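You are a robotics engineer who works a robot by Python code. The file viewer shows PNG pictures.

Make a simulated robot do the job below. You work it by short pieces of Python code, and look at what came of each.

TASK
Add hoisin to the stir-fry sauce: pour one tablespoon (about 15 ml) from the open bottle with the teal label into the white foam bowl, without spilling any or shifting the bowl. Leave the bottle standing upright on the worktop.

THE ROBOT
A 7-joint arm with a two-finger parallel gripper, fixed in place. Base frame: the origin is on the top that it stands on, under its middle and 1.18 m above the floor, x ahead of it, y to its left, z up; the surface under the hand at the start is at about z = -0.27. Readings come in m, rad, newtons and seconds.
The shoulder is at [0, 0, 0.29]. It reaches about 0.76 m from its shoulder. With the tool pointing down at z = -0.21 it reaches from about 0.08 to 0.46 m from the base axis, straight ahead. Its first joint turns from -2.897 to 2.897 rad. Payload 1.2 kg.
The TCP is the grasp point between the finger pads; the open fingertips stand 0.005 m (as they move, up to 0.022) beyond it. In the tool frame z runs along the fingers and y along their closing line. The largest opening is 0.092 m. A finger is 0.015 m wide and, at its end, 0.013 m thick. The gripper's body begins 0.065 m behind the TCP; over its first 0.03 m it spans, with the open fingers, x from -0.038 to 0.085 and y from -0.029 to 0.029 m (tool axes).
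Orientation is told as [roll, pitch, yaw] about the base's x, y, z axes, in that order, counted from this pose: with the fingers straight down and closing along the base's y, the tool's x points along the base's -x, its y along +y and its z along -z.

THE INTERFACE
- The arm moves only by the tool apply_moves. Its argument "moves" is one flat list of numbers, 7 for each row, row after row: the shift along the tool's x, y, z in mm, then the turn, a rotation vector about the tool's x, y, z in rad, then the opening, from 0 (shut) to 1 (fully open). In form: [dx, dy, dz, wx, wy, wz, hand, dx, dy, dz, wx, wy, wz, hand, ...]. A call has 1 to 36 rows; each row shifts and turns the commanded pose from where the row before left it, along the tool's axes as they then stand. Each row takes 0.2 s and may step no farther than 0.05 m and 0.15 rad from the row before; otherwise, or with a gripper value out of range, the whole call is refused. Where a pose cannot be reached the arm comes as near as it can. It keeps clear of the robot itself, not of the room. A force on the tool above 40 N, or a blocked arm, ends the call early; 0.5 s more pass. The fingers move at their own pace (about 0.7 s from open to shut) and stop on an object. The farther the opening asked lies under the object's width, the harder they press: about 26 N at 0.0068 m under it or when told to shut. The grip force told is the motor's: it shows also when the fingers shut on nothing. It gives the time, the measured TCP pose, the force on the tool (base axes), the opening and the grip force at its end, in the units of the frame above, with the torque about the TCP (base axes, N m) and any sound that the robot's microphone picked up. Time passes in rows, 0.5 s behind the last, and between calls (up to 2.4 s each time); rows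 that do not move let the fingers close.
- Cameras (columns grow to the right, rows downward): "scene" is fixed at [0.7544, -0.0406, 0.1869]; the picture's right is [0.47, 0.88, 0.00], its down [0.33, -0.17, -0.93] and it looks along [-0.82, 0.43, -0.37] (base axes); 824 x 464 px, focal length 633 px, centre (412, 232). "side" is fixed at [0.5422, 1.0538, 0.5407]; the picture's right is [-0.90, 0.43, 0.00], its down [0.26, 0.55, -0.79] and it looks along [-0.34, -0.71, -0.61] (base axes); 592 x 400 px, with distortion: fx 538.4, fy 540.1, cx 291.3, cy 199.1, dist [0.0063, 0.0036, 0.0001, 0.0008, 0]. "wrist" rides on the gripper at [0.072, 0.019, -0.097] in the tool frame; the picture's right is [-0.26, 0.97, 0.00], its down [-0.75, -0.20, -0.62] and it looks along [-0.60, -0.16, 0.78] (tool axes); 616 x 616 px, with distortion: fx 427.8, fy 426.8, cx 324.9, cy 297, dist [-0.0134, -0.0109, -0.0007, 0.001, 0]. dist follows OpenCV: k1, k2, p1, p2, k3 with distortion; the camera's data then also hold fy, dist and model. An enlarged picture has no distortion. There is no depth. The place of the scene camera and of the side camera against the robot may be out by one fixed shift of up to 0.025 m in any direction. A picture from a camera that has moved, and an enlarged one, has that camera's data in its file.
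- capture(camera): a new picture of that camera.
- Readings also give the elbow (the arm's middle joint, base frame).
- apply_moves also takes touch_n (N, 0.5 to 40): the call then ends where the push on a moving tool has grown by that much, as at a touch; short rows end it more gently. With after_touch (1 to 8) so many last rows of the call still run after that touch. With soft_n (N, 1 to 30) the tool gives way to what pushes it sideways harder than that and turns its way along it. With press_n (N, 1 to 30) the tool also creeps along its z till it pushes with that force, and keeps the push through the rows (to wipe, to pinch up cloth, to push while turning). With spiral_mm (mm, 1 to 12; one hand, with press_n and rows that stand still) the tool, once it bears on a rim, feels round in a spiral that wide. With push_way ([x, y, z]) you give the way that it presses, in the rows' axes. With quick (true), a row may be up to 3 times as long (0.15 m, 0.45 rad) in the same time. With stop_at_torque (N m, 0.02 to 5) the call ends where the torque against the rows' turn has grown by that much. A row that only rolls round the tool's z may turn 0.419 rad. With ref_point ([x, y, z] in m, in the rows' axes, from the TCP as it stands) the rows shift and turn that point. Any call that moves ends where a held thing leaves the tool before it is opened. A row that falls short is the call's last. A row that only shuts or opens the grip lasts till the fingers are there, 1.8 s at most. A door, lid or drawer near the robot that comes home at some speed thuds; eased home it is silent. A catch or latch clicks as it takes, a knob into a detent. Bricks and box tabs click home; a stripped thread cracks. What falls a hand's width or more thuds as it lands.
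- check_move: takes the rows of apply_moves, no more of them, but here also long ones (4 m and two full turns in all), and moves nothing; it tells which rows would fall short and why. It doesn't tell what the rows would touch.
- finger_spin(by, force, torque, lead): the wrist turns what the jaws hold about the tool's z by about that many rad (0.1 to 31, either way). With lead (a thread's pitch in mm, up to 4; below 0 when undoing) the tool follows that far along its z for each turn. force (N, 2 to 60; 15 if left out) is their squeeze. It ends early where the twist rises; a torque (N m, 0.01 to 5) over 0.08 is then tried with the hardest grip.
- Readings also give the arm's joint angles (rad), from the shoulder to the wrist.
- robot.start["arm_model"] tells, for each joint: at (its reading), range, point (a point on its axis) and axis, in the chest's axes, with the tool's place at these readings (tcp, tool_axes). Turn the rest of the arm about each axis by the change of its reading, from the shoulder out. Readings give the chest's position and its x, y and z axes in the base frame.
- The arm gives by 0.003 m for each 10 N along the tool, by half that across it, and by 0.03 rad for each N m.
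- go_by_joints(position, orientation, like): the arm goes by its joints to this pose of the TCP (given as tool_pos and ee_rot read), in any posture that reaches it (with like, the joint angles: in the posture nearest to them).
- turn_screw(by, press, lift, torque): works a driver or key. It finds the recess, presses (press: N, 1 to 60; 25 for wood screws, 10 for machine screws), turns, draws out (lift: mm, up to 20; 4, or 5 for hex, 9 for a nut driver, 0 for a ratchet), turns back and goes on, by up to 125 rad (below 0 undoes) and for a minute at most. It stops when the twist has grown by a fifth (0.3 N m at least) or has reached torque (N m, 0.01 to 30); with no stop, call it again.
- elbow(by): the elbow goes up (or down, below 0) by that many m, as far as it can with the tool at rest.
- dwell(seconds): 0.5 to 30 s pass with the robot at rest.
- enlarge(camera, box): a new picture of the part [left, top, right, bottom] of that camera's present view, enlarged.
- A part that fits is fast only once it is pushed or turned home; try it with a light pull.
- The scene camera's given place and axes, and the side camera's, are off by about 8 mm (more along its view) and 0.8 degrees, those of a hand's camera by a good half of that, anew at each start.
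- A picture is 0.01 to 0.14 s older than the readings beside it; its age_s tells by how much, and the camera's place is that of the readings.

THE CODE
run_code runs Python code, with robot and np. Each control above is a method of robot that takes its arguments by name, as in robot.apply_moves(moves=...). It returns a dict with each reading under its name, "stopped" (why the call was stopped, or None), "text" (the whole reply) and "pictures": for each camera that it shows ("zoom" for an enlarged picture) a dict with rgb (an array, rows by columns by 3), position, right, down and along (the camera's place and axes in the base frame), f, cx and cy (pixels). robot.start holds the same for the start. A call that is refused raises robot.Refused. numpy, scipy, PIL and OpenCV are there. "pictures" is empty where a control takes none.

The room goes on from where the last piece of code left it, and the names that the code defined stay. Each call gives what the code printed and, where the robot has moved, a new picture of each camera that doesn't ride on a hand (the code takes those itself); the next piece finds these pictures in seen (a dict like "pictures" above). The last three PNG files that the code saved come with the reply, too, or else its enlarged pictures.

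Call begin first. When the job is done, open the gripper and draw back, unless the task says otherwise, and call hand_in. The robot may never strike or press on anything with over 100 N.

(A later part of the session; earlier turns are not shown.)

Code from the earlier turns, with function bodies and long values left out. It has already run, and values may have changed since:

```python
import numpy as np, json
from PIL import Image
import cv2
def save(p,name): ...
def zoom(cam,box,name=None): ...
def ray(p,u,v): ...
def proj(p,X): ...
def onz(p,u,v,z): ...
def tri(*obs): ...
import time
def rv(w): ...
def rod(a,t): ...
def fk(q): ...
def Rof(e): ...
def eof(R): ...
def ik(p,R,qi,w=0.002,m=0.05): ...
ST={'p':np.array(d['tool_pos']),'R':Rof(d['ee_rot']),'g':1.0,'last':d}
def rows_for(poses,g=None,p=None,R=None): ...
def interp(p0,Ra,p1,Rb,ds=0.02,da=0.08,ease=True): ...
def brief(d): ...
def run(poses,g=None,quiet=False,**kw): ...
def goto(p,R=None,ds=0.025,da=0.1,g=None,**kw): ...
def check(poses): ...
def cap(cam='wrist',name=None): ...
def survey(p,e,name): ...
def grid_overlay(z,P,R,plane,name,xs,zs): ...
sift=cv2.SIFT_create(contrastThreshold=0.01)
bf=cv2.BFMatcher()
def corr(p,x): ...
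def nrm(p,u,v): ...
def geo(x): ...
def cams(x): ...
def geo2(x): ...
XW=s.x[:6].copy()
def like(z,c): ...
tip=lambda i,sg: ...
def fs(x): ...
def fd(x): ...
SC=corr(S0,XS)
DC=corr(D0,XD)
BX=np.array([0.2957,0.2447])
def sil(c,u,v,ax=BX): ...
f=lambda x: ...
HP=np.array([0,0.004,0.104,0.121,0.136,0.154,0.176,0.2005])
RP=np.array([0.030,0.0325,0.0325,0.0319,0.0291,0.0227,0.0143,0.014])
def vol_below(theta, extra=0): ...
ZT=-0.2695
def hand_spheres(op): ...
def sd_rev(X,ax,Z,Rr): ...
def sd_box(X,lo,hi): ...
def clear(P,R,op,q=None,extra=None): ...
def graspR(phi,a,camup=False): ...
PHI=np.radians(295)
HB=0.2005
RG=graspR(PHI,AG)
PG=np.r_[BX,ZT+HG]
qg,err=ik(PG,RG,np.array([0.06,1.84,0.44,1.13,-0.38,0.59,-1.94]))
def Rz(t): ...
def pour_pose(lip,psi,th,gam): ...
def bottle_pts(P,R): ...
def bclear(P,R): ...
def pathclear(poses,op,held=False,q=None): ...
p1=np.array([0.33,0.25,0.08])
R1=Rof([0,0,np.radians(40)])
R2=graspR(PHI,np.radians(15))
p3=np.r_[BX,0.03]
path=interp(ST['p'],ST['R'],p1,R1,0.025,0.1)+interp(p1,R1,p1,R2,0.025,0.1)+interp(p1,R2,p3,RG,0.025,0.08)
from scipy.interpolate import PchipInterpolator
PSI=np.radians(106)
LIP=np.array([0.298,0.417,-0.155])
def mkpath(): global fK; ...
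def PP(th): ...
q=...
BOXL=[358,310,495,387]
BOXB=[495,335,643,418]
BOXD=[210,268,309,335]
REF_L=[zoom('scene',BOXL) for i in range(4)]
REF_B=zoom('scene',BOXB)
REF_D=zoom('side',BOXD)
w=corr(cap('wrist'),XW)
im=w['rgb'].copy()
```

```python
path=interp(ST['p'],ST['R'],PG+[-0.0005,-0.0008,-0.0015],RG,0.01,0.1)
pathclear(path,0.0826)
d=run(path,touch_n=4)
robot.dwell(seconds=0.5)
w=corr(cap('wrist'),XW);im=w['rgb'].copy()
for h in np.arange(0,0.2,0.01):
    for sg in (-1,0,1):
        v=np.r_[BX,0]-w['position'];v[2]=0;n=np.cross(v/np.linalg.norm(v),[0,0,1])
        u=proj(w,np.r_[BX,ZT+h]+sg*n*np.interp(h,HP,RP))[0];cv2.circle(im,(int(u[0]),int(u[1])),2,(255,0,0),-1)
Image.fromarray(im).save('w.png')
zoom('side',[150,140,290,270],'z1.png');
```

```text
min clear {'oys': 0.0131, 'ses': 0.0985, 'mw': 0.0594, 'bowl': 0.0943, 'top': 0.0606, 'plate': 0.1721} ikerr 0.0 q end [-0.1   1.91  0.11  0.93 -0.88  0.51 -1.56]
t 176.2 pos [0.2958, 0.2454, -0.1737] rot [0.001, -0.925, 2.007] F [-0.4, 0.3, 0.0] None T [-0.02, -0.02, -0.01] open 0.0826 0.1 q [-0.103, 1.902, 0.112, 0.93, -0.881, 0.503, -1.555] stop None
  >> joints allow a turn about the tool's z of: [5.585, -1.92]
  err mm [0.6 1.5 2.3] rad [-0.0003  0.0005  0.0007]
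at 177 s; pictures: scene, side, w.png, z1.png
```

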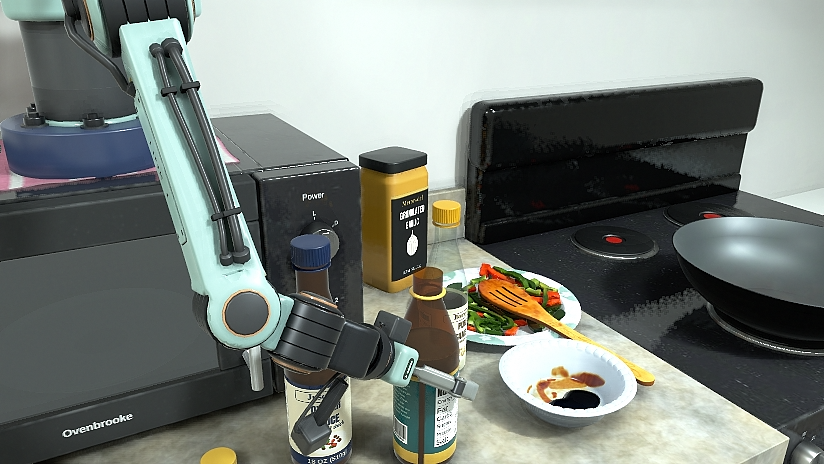

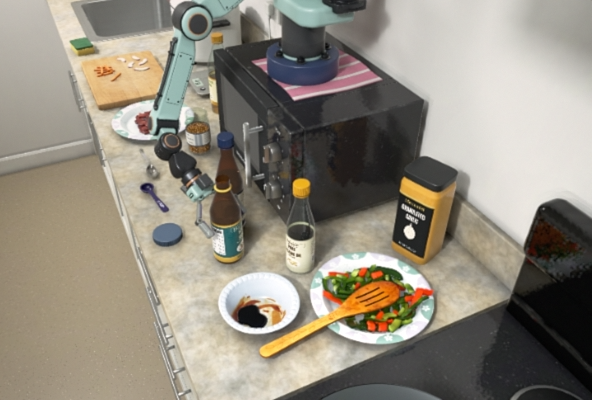

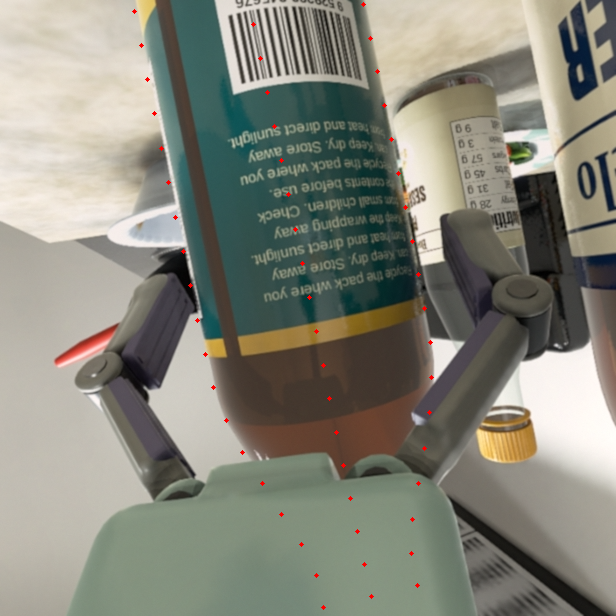

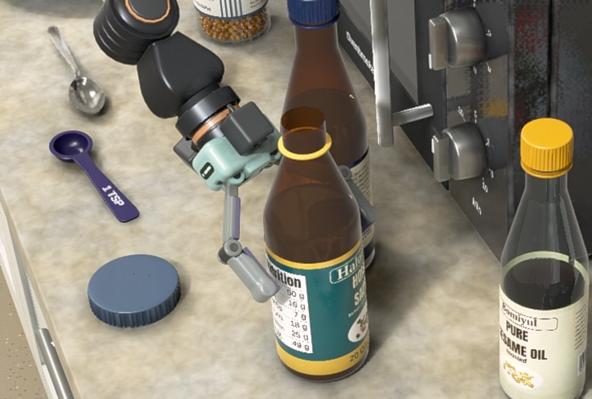

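```python
def grip(gs):
    rows=[]
    for g in gs: rows+=[0,0,0,0,0,0,float(g)]
    d=robot.apply_moves(moves=rows);ST['g']=float(gs[-1]);ST['last']=d;brief(d);return d
d=grip([0.84,0.79,0.75,0.75,0.75])
d=grip([0.71,0.71,0.67,0.67,0.67])
d=grip([0.62,0.58,0.55,0.55,0.55,0.55])
WG0=cap('wrist','w.png');zoom('scene',[330,260,520,464],'z1.png');
```

```text
t 178.1 pos [0.2958, 0.2454, -0.1739] rot [0.001, -0.925, 2.007] F [-1.2, -1.0, -0.2] [0.05, -0.09, 0.01] T [0.02, 0.0, -0.01] open 0.0694 0.1 q [-0.103, 1.902, 0.113, 0.929, -0.881, 0.503, -1.553] stop None
  >> joints allow a turn about the tool's z of: [5.585, -1.92]
t 179.3 pos [0.2957, 0.2455, -0.174] rot [0.001, -0.925, 2.007] F [-1.2, 0.4, 0.0] [-0.21, 0.14, 0.05] T [0.02, 0.02, 0.02] open 0.0631 4.7 q [-0.103, 1.902, 0.113, 0.929, -0.881, 0.503, -1.553] stop None
  >> joints allow a turn about the tool's z of: [5.585, -1.92]
t 181.1 pos [0.2957, 0.2455, -0.1739] rot [0.001, -0.925, 2.007] F [1.2, 0.2, 0.8] [-0.22, -0.1, 0.27] T [0.02, 0.0, 0.03] open 0.0631 25.0 q [-0.103, 1.902, 0.112, 0.93, -0.881, 0.503, -1.555] stop None
  >> joints allow a turn about the tool's z of: [5.585, -1.92]
at 181 s; pictures: scene, side, w.png, z1.png
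```

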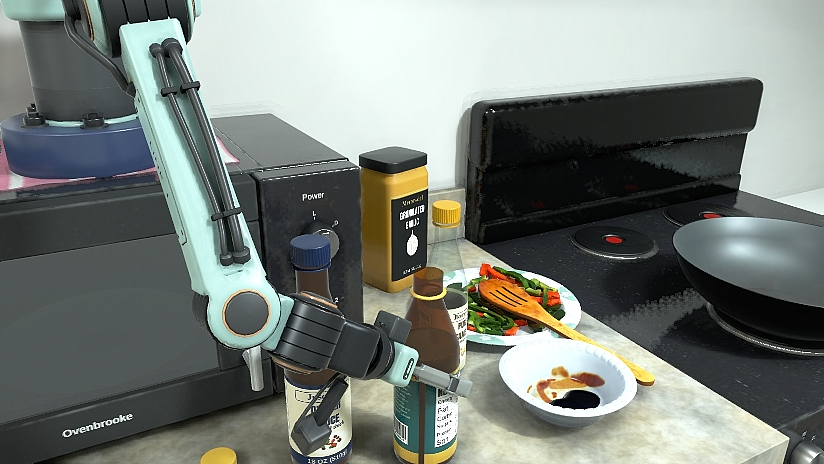

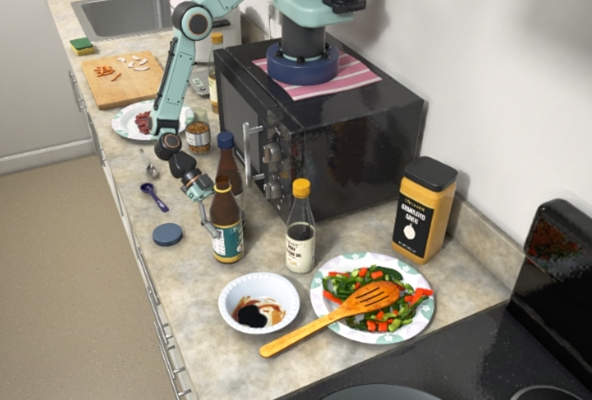

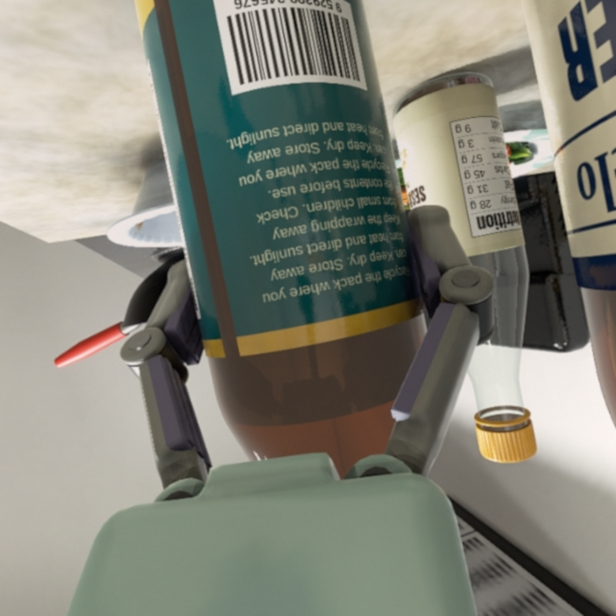

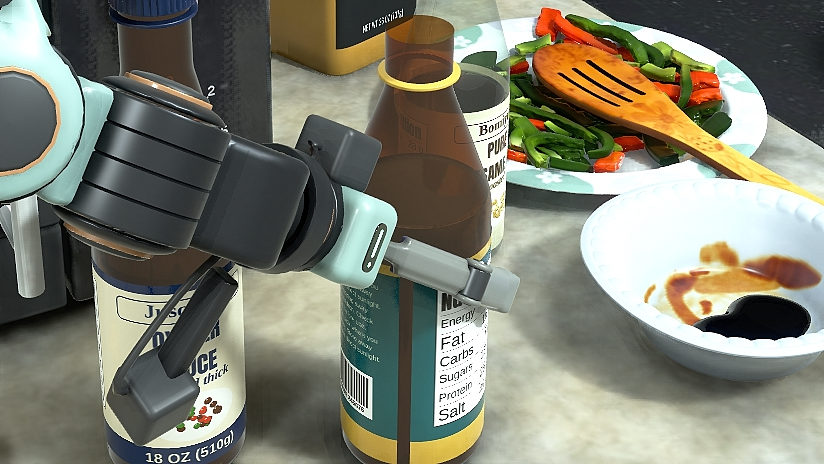

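```python
PG_CMD=ST['p'].copy();PG_MEAS=np.array(d['tool_pos'])
d=goto(PG_CMD+[0,0,0.02],RG,ds=0.005)
w1=cap('wrist')
def slip(a,b):
    m=np.zeros((616,616),np.uint8);cv2.fillPoly(m,[np.array([[200,0],[350,0],[395,200],[405,310],[240,345]])],255)
    ga=cv2.cvtColor(a['rgb'],cv2.COLOR_RGB2GRAY);gb=cv2.cvtColor(b['rgb'],cv2.COLOR_RGB2GRAY)
    ka,da=sift.detectAndCompute(ga,m);kb,db=sift.detectAndCompute(gb,m)
    mm=[x for x,y in bf.knnMatch(da,db,k=2) if x.distance<0.7*y.distance]
    A=np.array([ka[x.queryIdx].pt for x in mm]);B=np.array([kb[x.trainIdx].pt for x in mm]);lo=A[:,1]<110
    return len(mm),np.median((B-A)[lo],0).round(2),np.median((B-A)[~lo],0).round(2)
print(slip(WG0,w1))
d=goto(*PP(0),ds=0.008)
WT0=[]
for i in range(3):
    d=robot.dwell(seconds=30);WT0.append(d['mean force']);print(d['mean force'],d['ft_torque'],d['tool_pos'],d['ee_rot'])
WG1=cap('wrist','w.png');print(slip(WG0,WG1))
```

```text
t 182.6 pos [0.2938, 0.244, -0.1555] rot [0.001, -0.925, 2.007] F [-1.0, 0.1, -5.4] None T [-0.02, -0.01, -0.01] open 0.0631 25.7 q [-0.11, 1.813, 0.087, 1.056, -0.888, 0.456, -1.567] stop None
  >> joints allow a turn about the tool's z of: [5.585, -1.92]
  err mm [-1.4  0.1  0.5] rad [-0.0003  0.0005  0.0007]
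(568, array([-0.01,  0.01]), array([-0.02, -0.  ]))
t 184.5 pos [0.2977, 0.245, -0.1135] rot [-0.001, -0.925, 2.007] F [0.0, -0.2, -4.9] None T [-0.01, 0.06, -0.06] open 0.0631 25.3 q [-0.122, 1.648, 0.061, 1.262, -0.901, 0.403, -1.58] stop None
  >> joints allow a turn about the tool's z of: [5.585, -1.745]
  err mm [2.  0.3 1. ] rad [ 0.0002 -0.0006 -0.0009]
[0.01, 0.01, -4.92] [0.02, -0.03, -0.01] [0.2975, 0.245, -0.1136] [0.001, -0.925, 2.007]
[0.05, 0.02, -4.95] [-0.06, -0.01, 0.0] [0.2975, 0.245, -0.1136] [0.001, -0.925, 2.007]
[0.01, 0.06, -4.94] [0.01, 0.02, 0.01] [0.2975, 0.245, -0.1136] [0.001, -0.925, 2.007]
(471, array([-0.01, -0.09]), array([-0.  , -0.07]))
at 275 s; pictures: scene, side, w.png
```

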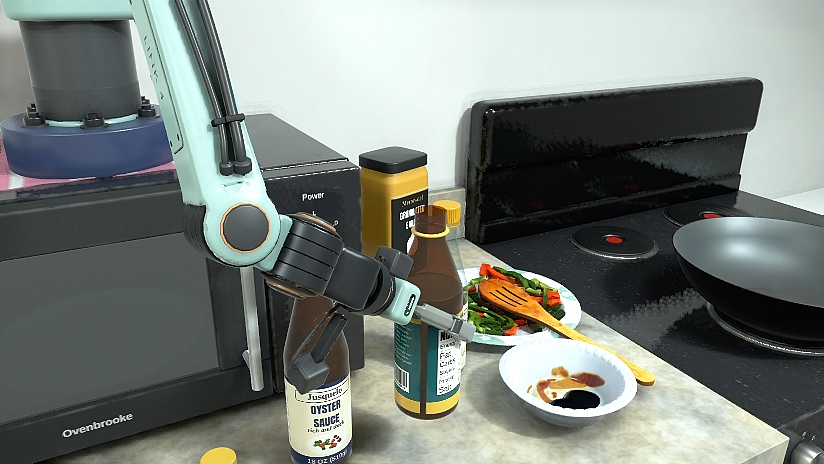

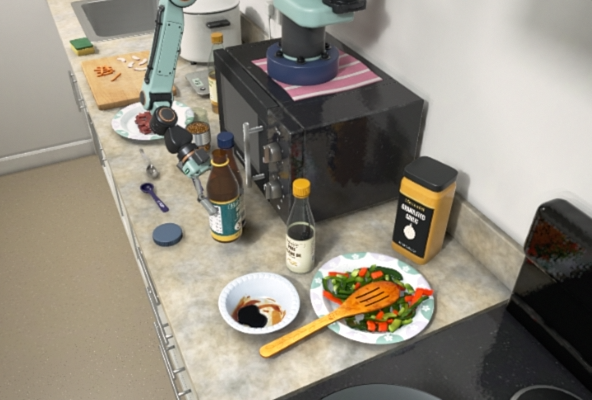

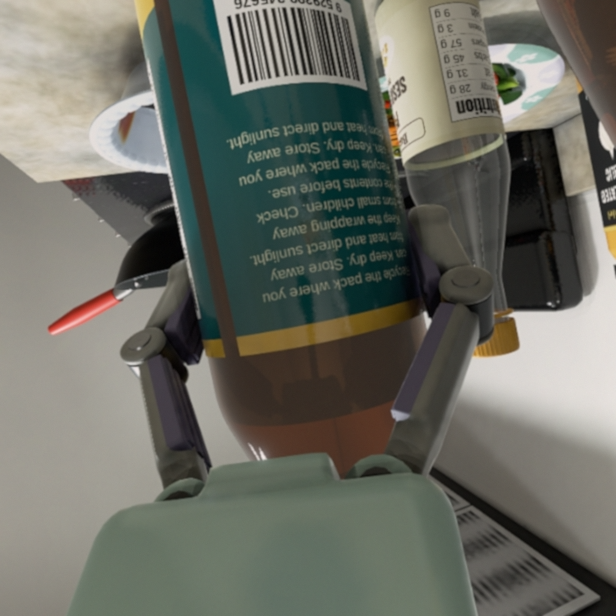

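```python
for i in range(6):
    d=robot.dwell(seconds=30);WT0.append(d['mean force'])
WT0=np.array(WT0);print(WT0[:,2],WT0.mean(0),WT0.std(0,ddof=1))
BOXL2=[362,250,499,327];BOXWL=[200,290,430,480];BOXDL=[177,150,276,217]
def levelpics(n=4):
    o={}
    for k,cam,b in (('s','scene',BOXL2),('w','wrist',BOXWL),('d','side',BOXDL)):
        L=[zoom(cam,b) for i in range(n)];o[k]=dict(L[0]);o[k]['rgb']=np.mean([l['rgb'] for l in L],0).round().astype(np.uint8)
    return o
LV0=levelpics()
for k in LV0: save(LV0[k],'lv_%s.png'%k)
```

```text
[-4.92 -4.95 -4.94 -4.9  -4.91 -4.91 -4.93 -4.93 -4.92] [ 0.0133  0.01   -4.9233] [0.0304 0.0229 0.0158]
at 455 s; pictures: scene, side, lv_s.png, lv_w.png, lv_d.png
```

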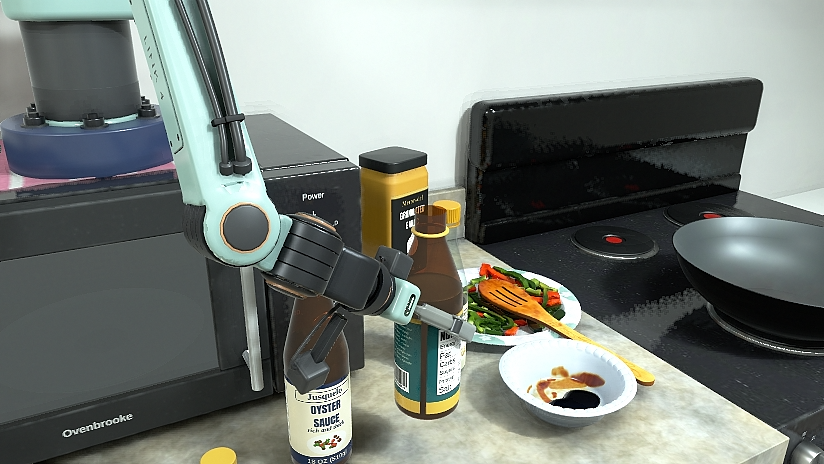

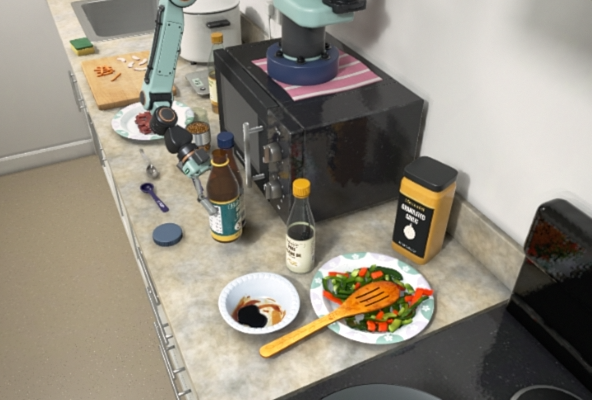

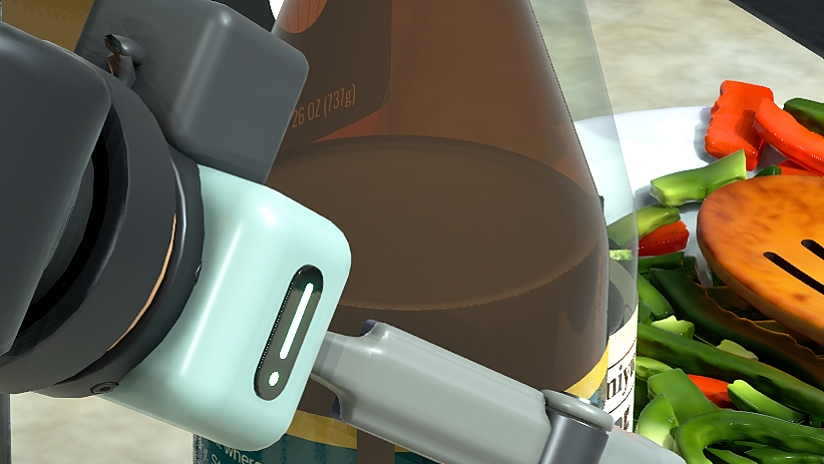

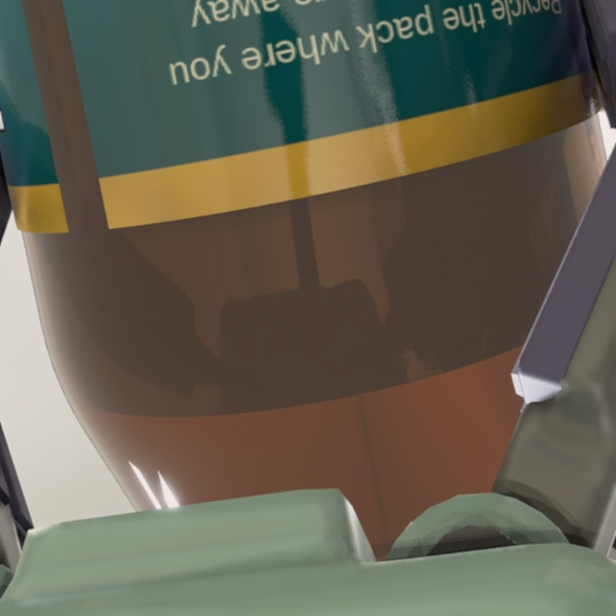

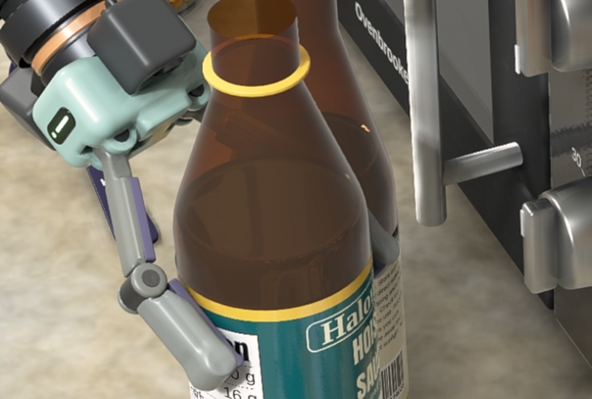

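```python
TH={'v':0.0}
def tilt(to,step=2.0,quiet=False,ease=True,hold=0):
    a=TH['v'];n=max(1,int(np.ceil(abs(to-a)/step*(1.4 if ease else 1))));s=np.arange(1,n+1)/n
    if ease: s=3*s**2-2*s**3
    d=run([PP(a+(to-a)*t) for t in s]+[PP(to)]*hold,quiet=quiet)
    if d['stopped']: raise RuntimeError(d['stopped'])
    TH['v']=float(to);return d
RGm=Rof([0.001,-0.925,2.007])
def state(d):
    R=Rof(d['ee_rot']);u=R@RGm.T@np.array([0,0,1.]);th=np.degrees(np.arccos(u[2]))
    m=np.array(d['tool_pos'])+R@RGm.T@(np.r_[BX,ZT+HB]-PG_MEAS)
    dn=np.array([0,0,-1.])+u*u[2];dn/=np.linalg.norm(dn)+1e-9
    return th,m+dn*0.0135,m
d=tilt(30);print(state(d),slip(WG0,cap('wrist')))
d=tilt(58);d=robot.dwell(seconds=2);print(state(d),slip(WG0,cap('wrist','w.png')),clear(np.array(d['tool_pos']),Rof(d['ee_rot']),0.063,np.array(d['joint angles'])))
zoom('scene',[400,200,680,440],'z1.png');zoom('side',[170,170,340,345],'z2.png');
```

```text
t 458.9 pos [0.3229, 0.2842, -0.1222] rot [0.044, -0.407, 1.908] F [0.2, -0.4, -5.4] None T [0.09, 0.0, -0.01] open 0.0631 25.3 q [-0.48, 1.459, 0.005, 1.311, -0.426, 0.328, -1.29] stop None
  >> joints allow a turn about the tool's z of: [5.411, -2.443]
  err mm [0.1376 1.145  2.4157] rad [ 0.0051 -0.0015 -0.0004]
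(np.float64(29.73827558843322), array([ 0.3049,  0.3447, -0.0374]), array([ 0.3082,  0.3334, -0.0307])) (370, array([-0.01, -0.22]), array([-0.01, -0.29]))
t 464.5 pos [0.3253, 0.3246, -0.1519] rot [-0.295, 0.056, 1.644] F [0.3, -1.0, -4.9] None T [0.08, 0.03, 0.03] open 0.0631 25.6 q [-0.93, 1.536, -0.016, 1.192, 0.25, 0.25, -0.803] stop None
  >> joints allow a turn about the tool's z of: [4.887, -2.967]
  err mm [0.6671 0.48   0.5578] rad [ 0.0004 -0.0002  0.0016]
(np.float64(57.93446652416045), array([ 0.2979,  0.4165, -0.1071]), array([ 0.2999,  0.4096, -0.0956])) (350, array([-0. , -0.3]), array([-0.  , -0.43])) {'oys': 0.057, 'ses': 0.0713, 'mw': 0.0748, 'bowl': 0.0568, 'top': 0.0782, 'plate': 0.1289}
at 469 s; pictures: scene, side, w.png, z1.png, z2.png
```

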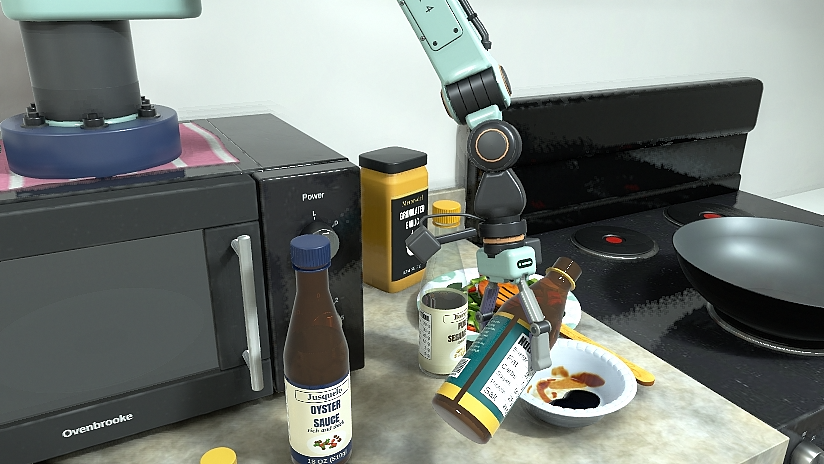

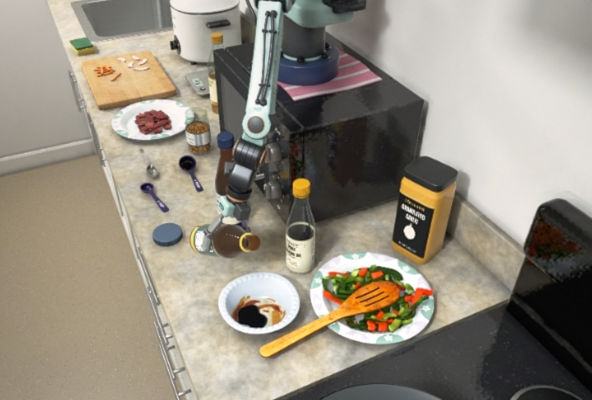

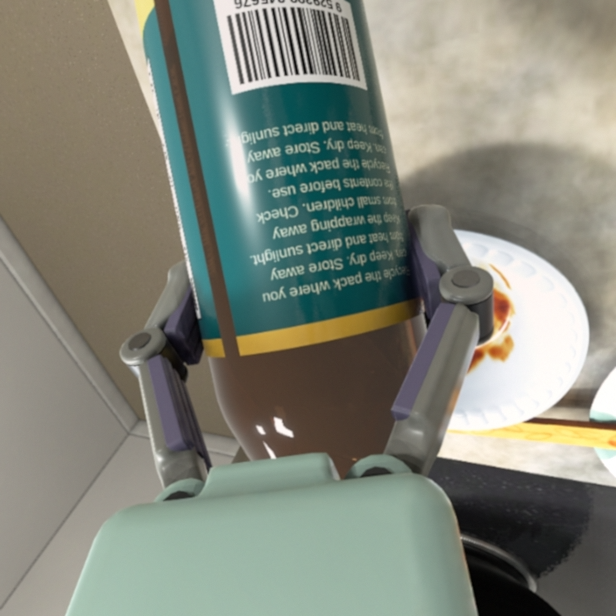

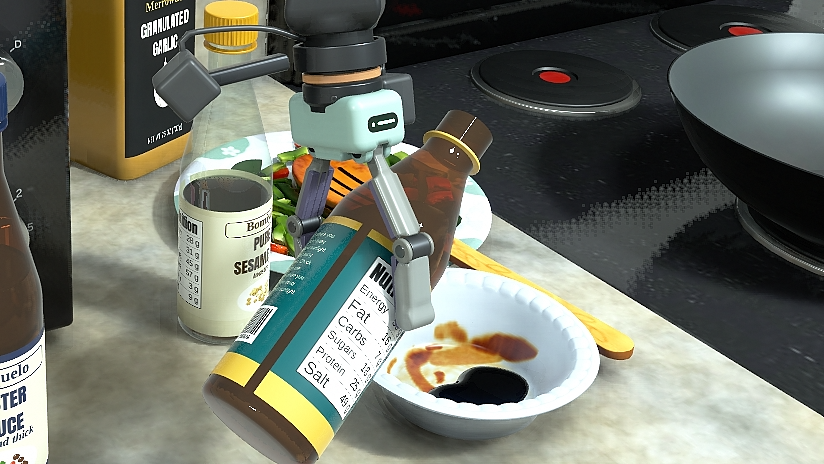

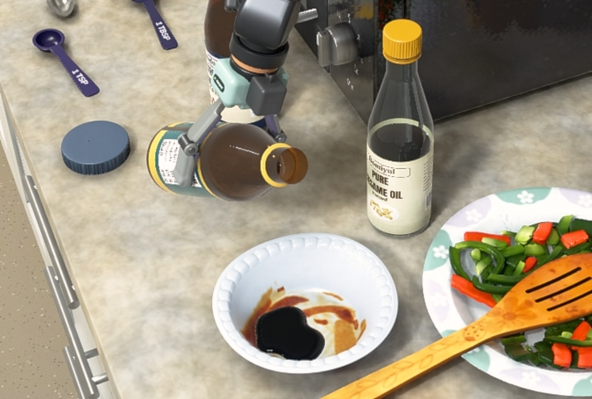

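```python
d=tilt(67,step=1.0);d=robot.dwell(seconds=6);th,lip,m=state(d);print(th,lip,m,slip(WG0,cap('wrist')))
def mark(z,c,pts):
    im=z['rgb'].copy()
    for X in pts:
        u=proj(like(z,c),X)[0];cv2.circle(im,(int(round(u[0])),int(round(u[1]))),2,(0,255,0),-1)
    return im
pts=[m,lip]+[np.r_[lip[:2],z] for z in np.arange(lip[2],-0.268,-0.02)]+[np.r_[lip[:2],-0.267]]
z1=zoom('scene',[470,260,680,430]);z2=zoom('side',[205,225,310,340]);z3=zoom('side',[215,232,281,276],'z3.png')
Image.fromarray(mark(z1,SC,pts)).save('z1.png');Image.fromarray(mark(z2,DC,pts)).save('z2.png')
```

```text
t 475.2 pos [0.3281, 0.32, -0.1694] rot [-0.325, 0.208, 1.636] F [-0.3, -0.5, -5.3] None T [0.09, -0.03, -0.01] open 0.0631 25.1 q [-1.014, 1.669, -0.072, 0.979, 0.349, 0.442, -0.81] stop None
  >> joints allow a turn about the tool's z of: [5.061, -3.491]
  err mm [1.878  1.4218 0.4117] rad [ 0.0019  0.0028 -0.0026]
67.0104819404448 [ 0.2998  0.4175 -0.1403] [ 0.3012  0.4124 -0.1279] (333, array([ 0.02, -0.27]), array([-0.03, -0.67]))
at 484 s; pictures: scene, side, z3.png, z1.png, z2.png
```

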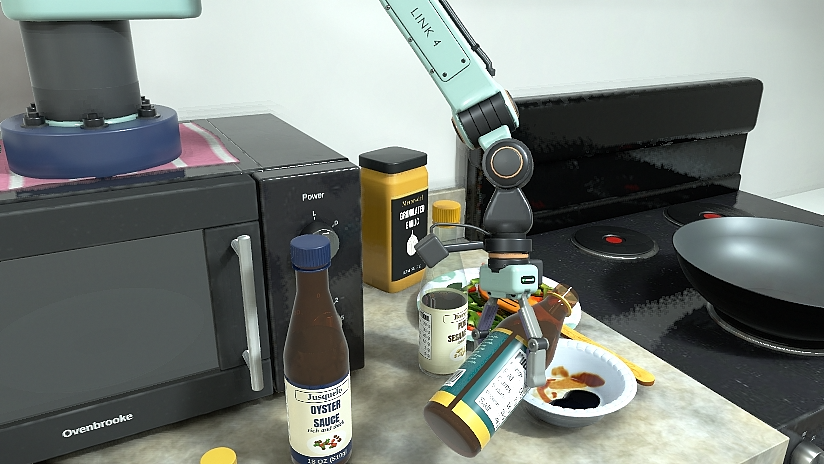

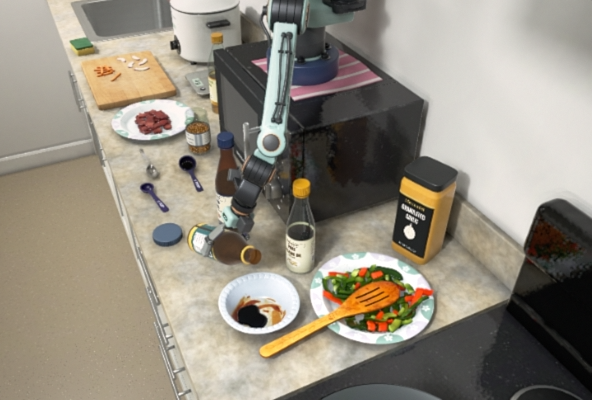

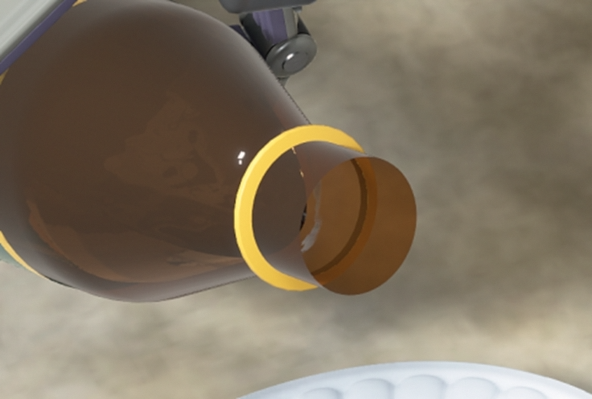

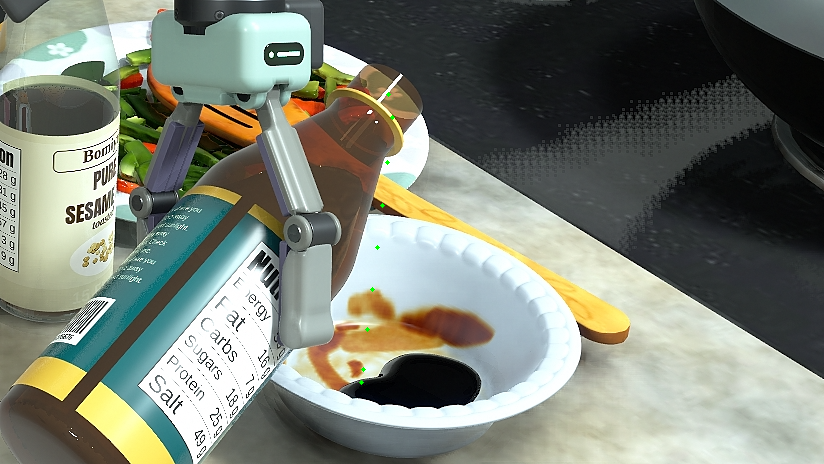

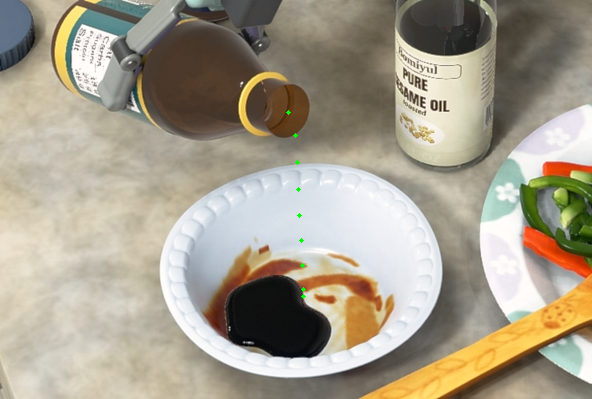

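```python
WT67=[robot.dwell(seconds=30)['mean force'][2] for i in range(6)];print(WT67,np.mean(WT67))
BOXP=[205,240,313,340]
def look():
    r_=robot.enlarge(camera='side',box=BOXP);return r_['pictures']['zoom'],r_.get('time_s')
zr,t_=look();print(t_,zr['rgb'].shape,zr['f'])
cr=like(zr,DC);ZR=zr
ua=proj(cr,np.r_[LIP[:2],-0.205])[0];ub=proj(cr,np.r_[LIP[:2],-0.23])[0];print(ua,ub,proj(cr,LIP))
ROI=(slice(int(ua[1]),int(ub[1])),slice(int(ua[0])-35,int(ua[0])+45))
def stream(z):
    a=z['rgb'][ROI].astype(float).mean(2);b=ZR['rgb'][ROI].astype(float).mean(2)
    a=a/np.percentile(a,80);b=b/np.percentile(b,80)
    k=np.clip(1-a/b,0,1);k[k<0.2]=0
    return float(k.sum(1).mean())
def sheet(L,name,crop=(slice(0,400),slice(170,430)),cols=5,sc=1.0):
    ims=[]
    for z,txt in L:
        im=np.ascontiguousarray(z['rgb'][crop]).copy()
        if sc!=1: im=cv2.resize(im,None,fx=sc,fy=sc,interpolation=cv2.INTER_AREA)
        cv2.putText(im,txt,(3,im.shape[0]-6),cv2.FONT_HERSHEY_SIMPLEX,0.5,(255,0,0),2);ims.append(im)
    while len(ims)%cols: ims.append(np.zeros_like(ims[0]))
    Image.fromarray(np.vstack([np.hstack(ims[i:i+cols]) for i in range(0,len(ims),cols)])).save(name)
LOG=[]
for th in (68,69,70,70.5,71):
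    d=tilt(th,step=0.5,quiet=True,ease=False);d=robot.dwell(seconds=2);z,t_=look();sv=stream(z);print(th,state(d)[0],d['time_s'],t_,sv);LOG.append((z,'%.1f'%th))
    if sv>0.3: tilt(66,step=2);break
sheet(LOG,'z1.png')
zoom('side',[222,243,288,287],'z2.png');zoom('scene',[510,275,647,352],'z3.png');
```

```text
Traceback (most recent call last):
  File "code29", line 2, in <module>
    WT67=[robot.dwell(seconds=30)['mean force'][2] for i in range(6)];print(WT67,np.mean(WT67))
          ~~~~~~~~~~~^^^^^^^^^^^^
Refused: the controller broke the call off; the robot may have moved
at 507 s; pictures: scene, side
```

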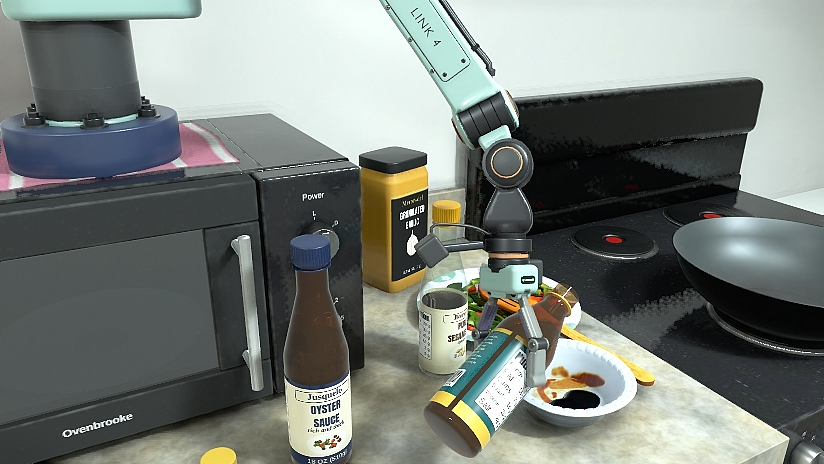

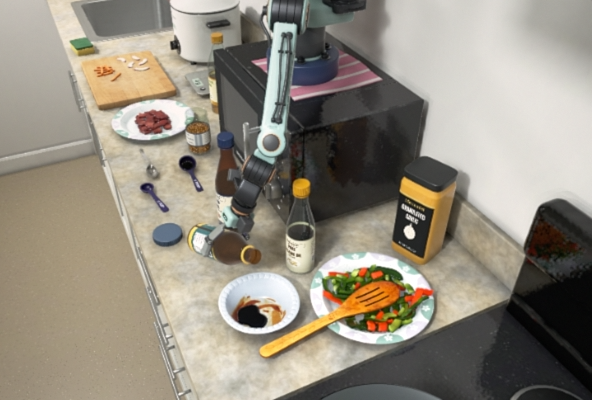

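```python
t0=time.time()
d=robot.dwell(seconds=1);brief(d);print(time.time()-t0,state(d),ST['p'],slip(WG0,cap('wrist')))
t0=time.time();d=robot.dwell(seconds=5);brief(d);print(time.time()-t0)
zoom('side',[205,225,310,340],'z2.png');
```

```text
t 511.2 pos [0.3282, 0.3199, -0.1694] rot [-0.328, 0.21, 1.636] F [-0.2, 0.4, -4.7] [0.0, -0.04, -4.99] T [0.12, -0.01, -0.01] open 0.0631 25.2 q [-1.014, 1.669, -0.072, 0.979, 0.349, 0.442, -0.81] stop None
86.00989627838135 (np.float64(67.0104819404448), array([ 0.2998,  0.4175, -0.1403]), array([ 0.3012,  0.4124, -0.1279])) [ 0.3262  0.3186 -0.1698] (325, array([ 0.02, -0.2 ]), array([-0.09, -1.05]))
t 517.4 pos [0.3282, 0.3199, -0.1694] rot [-0.328, 0.21, 1.636] F [0.3, -0.2, -4.5] [-0.03, -0.01, -4.78] T [0.08, 0.01, -0.02] open 0.0631 25.9 q [-1.014, 1.669, -0.072, 0.979, 0.349, 0.442, -0.81] stop None
118.34643530845642
at 518 s; pictures: scene, side, z2.png
```

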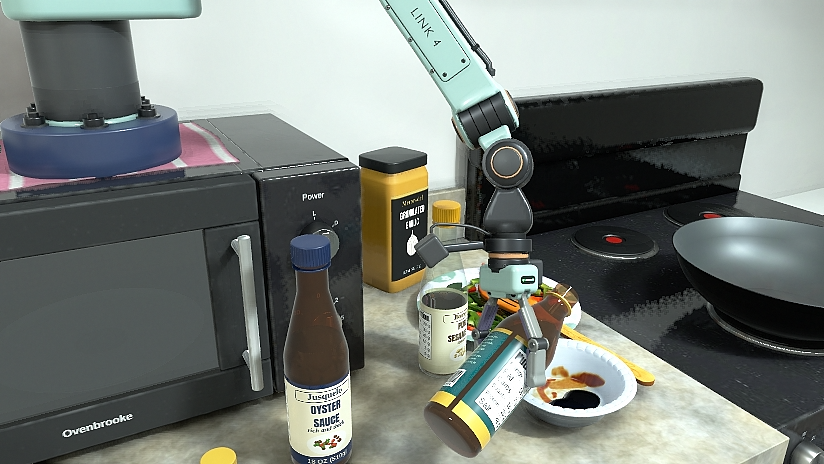

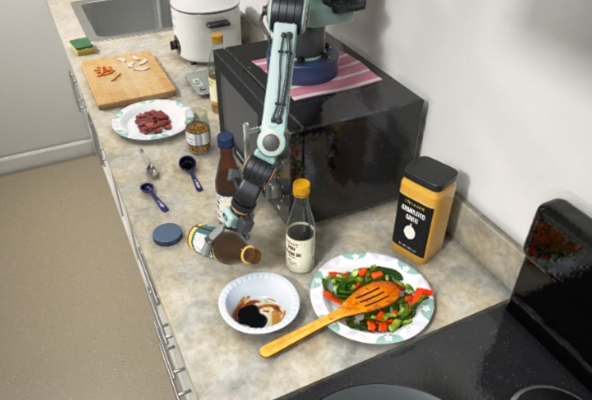

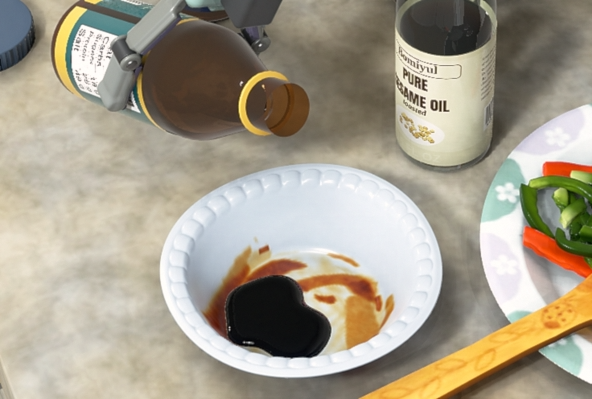

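```python
BOXP=[205,240,313,340]
def look():
    r_=robot.enlarge(camera='side',box=BOXP);return r_['pictures']['zoom'],r_.get('time_s')
zr,t_=look();print(t_,zr['rgb'].shape,zr['f'])
cr=like(zr,DC);ZR=zr
ua=proj(cr,np.r_[LIP[:2],-0.205])[0];ub=proj(cr,np.r_[LIP[:2],-0.225])[0];print(ua,ub,proj(cr,LIP))
ROI=(slice(int(ua[1]),int(ub[1])),slice(int(ua[0])-35,int(ua[0])+45))
def stream(z):
    a=z['rgb'][ROI].astype(float).mean(2);b=ZR['rgb'][ROI].astype(float).mean(2)
    a=a/np.percentile(a,80);b=b/np.percentile(b,80)
    k=np.clip(1-a/b,0,1);k[k<0.25]=0
    return float(k.sum(1).mean())
def sheet(L,name,crop=(slice(0,400),slice(170,430)),cols=5,sc=1.0):
    ims=[]
    for z,txt in L:
        im=np.ascontiguousarray(z['rgb'][crop]).copy()
        if sc!=1: im=cv2.resize(im,None,fx=sc,fy=sc,interpolation=cv2.INTER_AREA)
        cv2.putText(im,txt,(3,im.shape[0]-6),cv2.FONT_HERSHEY_SIMPLEX,0.5,(255,0,0),2);ims.append(im)
    cols=min(cols,len(ims))
    while len(ims)%cols: ims.append(np.zeros_like(ims[0]))
    Image.fromarray(np.vstack([np.hstack(ims[i:i+cols]) for i in range(0,len(ims),cols)])).save(name)
def rescue(to=64):
    d=robot.apply_moves(moves=[0,0,0,0,0,0,ST['g']]);ST['p']=np.array(d['tool_pos']);ST['R']=Rof(d['ee_rot']);TH['v']=float(state(d)[0])
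    return tilt(to,step=3,ease=False)
LOG=[];t0=time.time()
try:
    for th in (69,70,71):
        d=tilt(th,step=0.7,quiet=True,ease=False,hold=2);z,t_=look();sv=stream(z);print(th,state(d),d['time_s'],t_,sv,round(time.time()-t0));LOG.append((z,'%.1f'%th))
        if sv>0.3: tilt(65,step=2);break
except Exception as ex:
    print('EXC',ex);rescue()
sheet(LOG,'z1.png')
zoom('side',[222,243,288,287],'z2.png');zoom('scene',[510,275,647,352],'z3.png');print(time.time()-t0)
```

```text
None (399, 592, 3) 2156.6
[297.3978 191.8655] [298.7781 220.7019] [[293.7922 116.5387]]
69 (np.float64(68.829148557876), array([ 0.2988,  0.4164, -0.1439]), array([ 0.3001,  0.4117, -0.1313])) 522.4 None 0.0 43
70 (np.float64(70.0638544395704), array([ 0.299 ,  0.4172, -0.1462]), array([ 0.3002,  0.4128, -0.1335])) 524.2 None 0.0 88
71 (np.float64(71.11853761850028), array([ 0.3001,  0.4168, -0.1499]), array([ 0.3013,  0.4126, -0.1371])) 526.0 None 0.0 140
178.6121129989624
at 528 s; pictures: scene, side, z1.png, z2.png, z3.png
```

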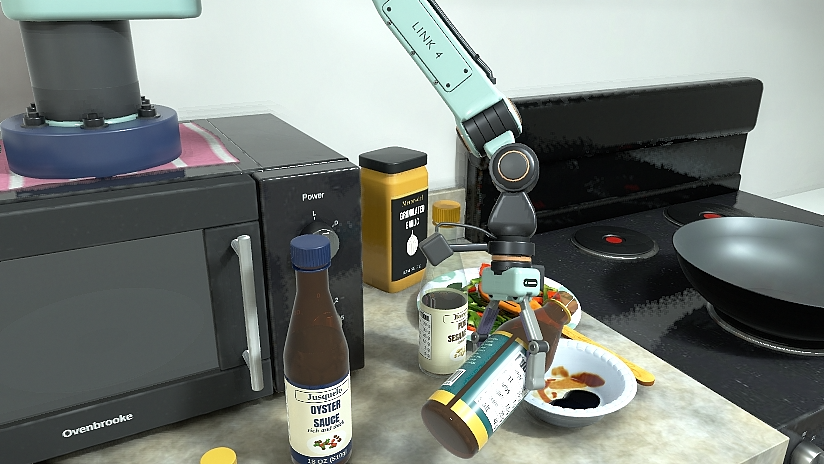

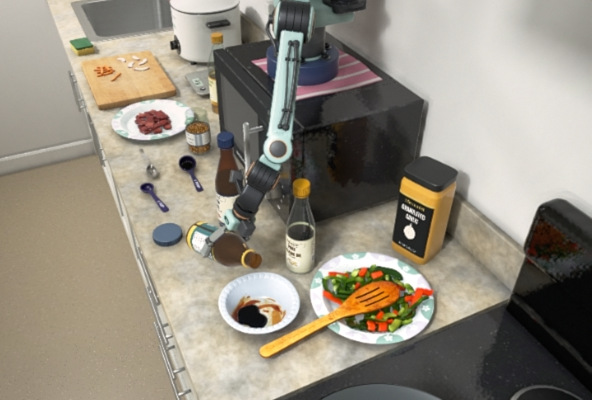

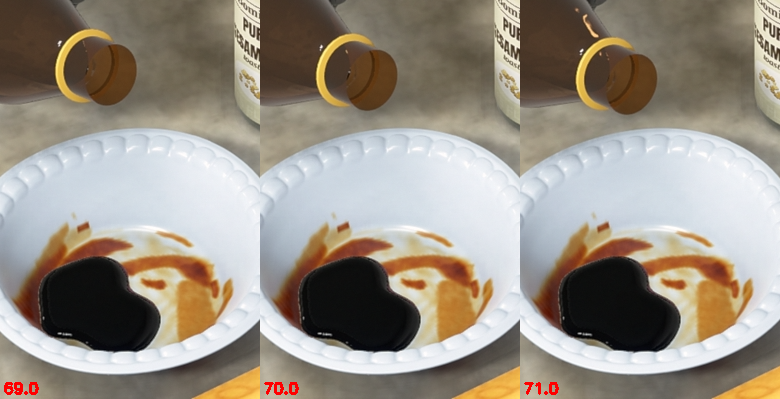

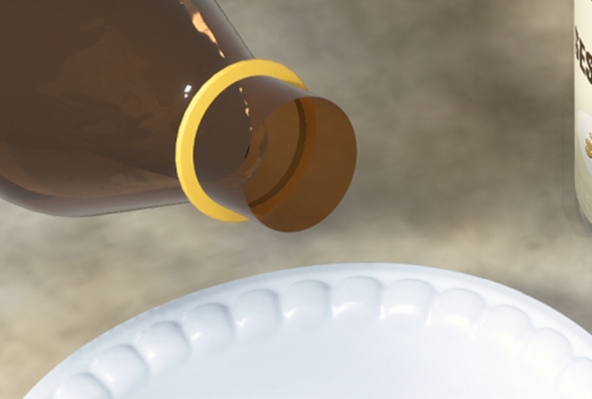

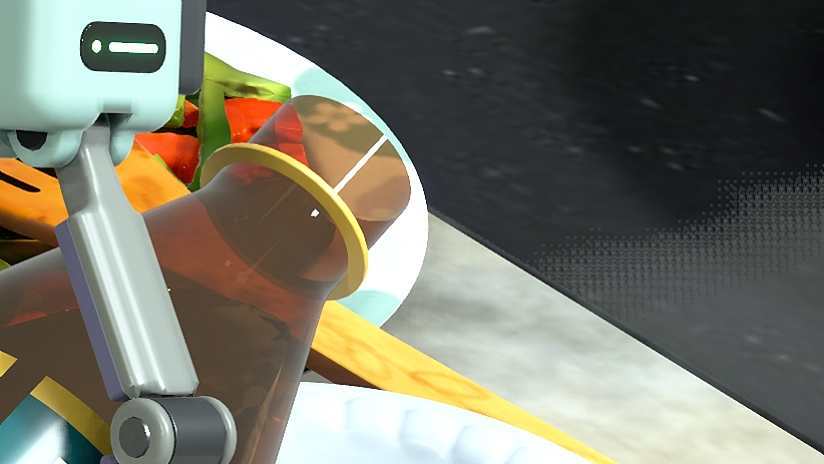

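```python
LOG=[];t0=time.time()
try:
    for th in (72,73,74,74):
        d=tilt(th,step=0.5,quiet=True,ease=False,hold=2);z,t_=look();sv=stream(z);print(th,state(d),d['time_s'],sv,round(time.time()-t0));LOG.append((z,'%.1f'%th))
        if sv>0.3: tilt(66,step=2);break
except Exception as ex:
    print('EXC',ex);rescue()
sheet(LOG,'z1.png')
zoom('side',[222,243,288,287],'z2.png');zoom('scene',[510,275,647,352],'z3.png');print(time.time()-t0,d['joint angles'])
```

```text
72 (np.float64(72.017027882567), array([ 0.3   ,  0.418 , -0.1522]), array([ 0.3011,  0.414 , -0.1394])) 531.7 0.0 54
73 (np.float64(72.97976254605237), array([ 0.3002,  0.4181, -0.1541]), array([ 0.3012,  0.4143, -0.1412])) 533.2 0.0 98
74 (np.float64(74.08962686419464), array([ 0.2993,  0.4164, -0.1535]), array([ 0.3004,  0.4129, -0.1405])) 534.7 0.0 140
74 (np.float64(73.96599495442351), array([ 0.2993,  0.4165, -0.1532]), array([ 0.3003,  0.4129, -0.1402])) 536.0 0.0 165
198.95111799240112 [-1.075, 1.761, -0.141, 0.805, 0.412, 0.623, -0.827]
at 538 s; pictures: scene, side, z1.png, z2.png, z3.png
```

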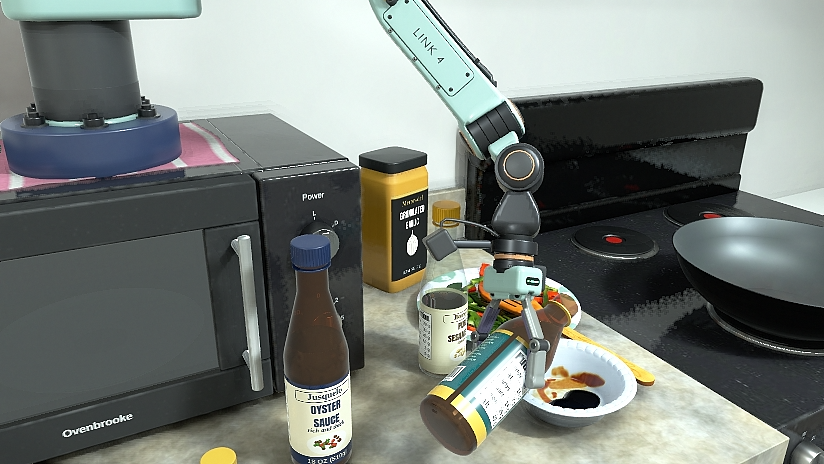

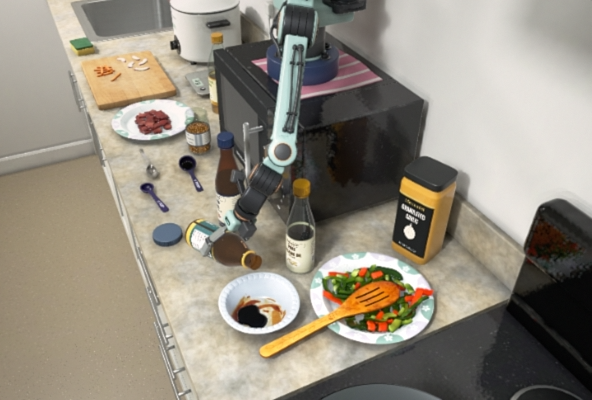

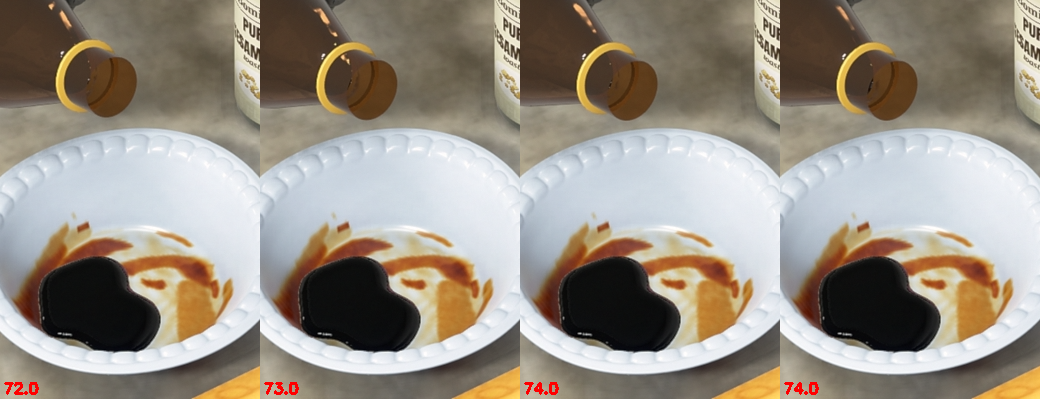

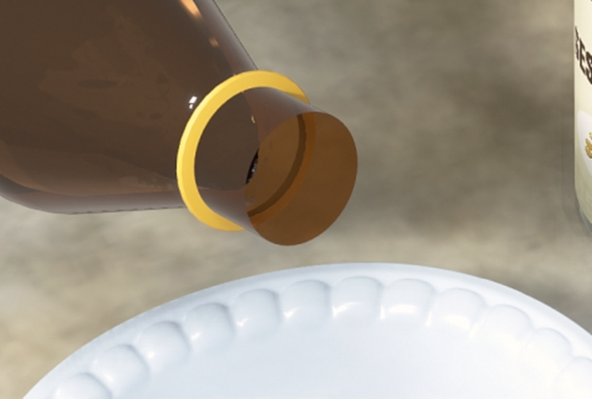

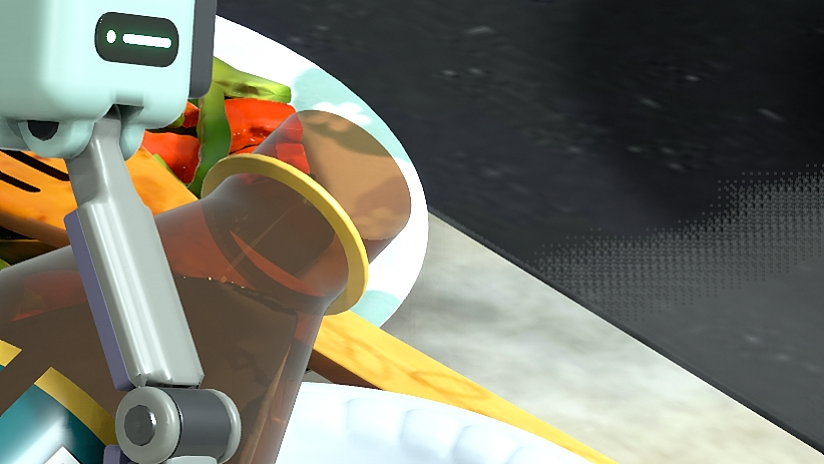

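```python
BOXN=[510,275,647,352]
LOG=[];LS=[];t0=time.time()
try:
    for th in (74,75,76,76,76):
        d=tilt(th,step=0.5,quiet=True,ease=False,hold=2);z,t_=look();sv=stream(z);print(th,state(d)[0],d['time_s'],sv,round(time.time()-t0));LOG.append((z,'%.1f'%th))
        if sv>0.3: tilt(66,step=2);break
        LS.append((zoom('scene',BOXN),'%.1f t%.1f'%(th,d['time_s'])))
except Exception as ex:
    print('EXC',ex);rescue()
sheet(LOG,'z1.png');sheet(LS,'z2.png',crop=(slice(80,440),slice(100,460)),cols=3)
print(time.time()-t0,d['joint angles'])
```

```text
74 73.96599495442351 541.7 0.0 63
75 74.9551811772437 543.7 0.0 88
76 75.99663212836687 545.6 0.0 114
76 76.05250629772316 547.4 0.0 139
76 76.05250629772316 549.1 0.0 167
174.95870208740234 [-1.094, 1.775, -0.164, 0.771, 0.429, 0.675, -0.833]
at 550 s; pictures: scene, side, z1.png, z2.png
```

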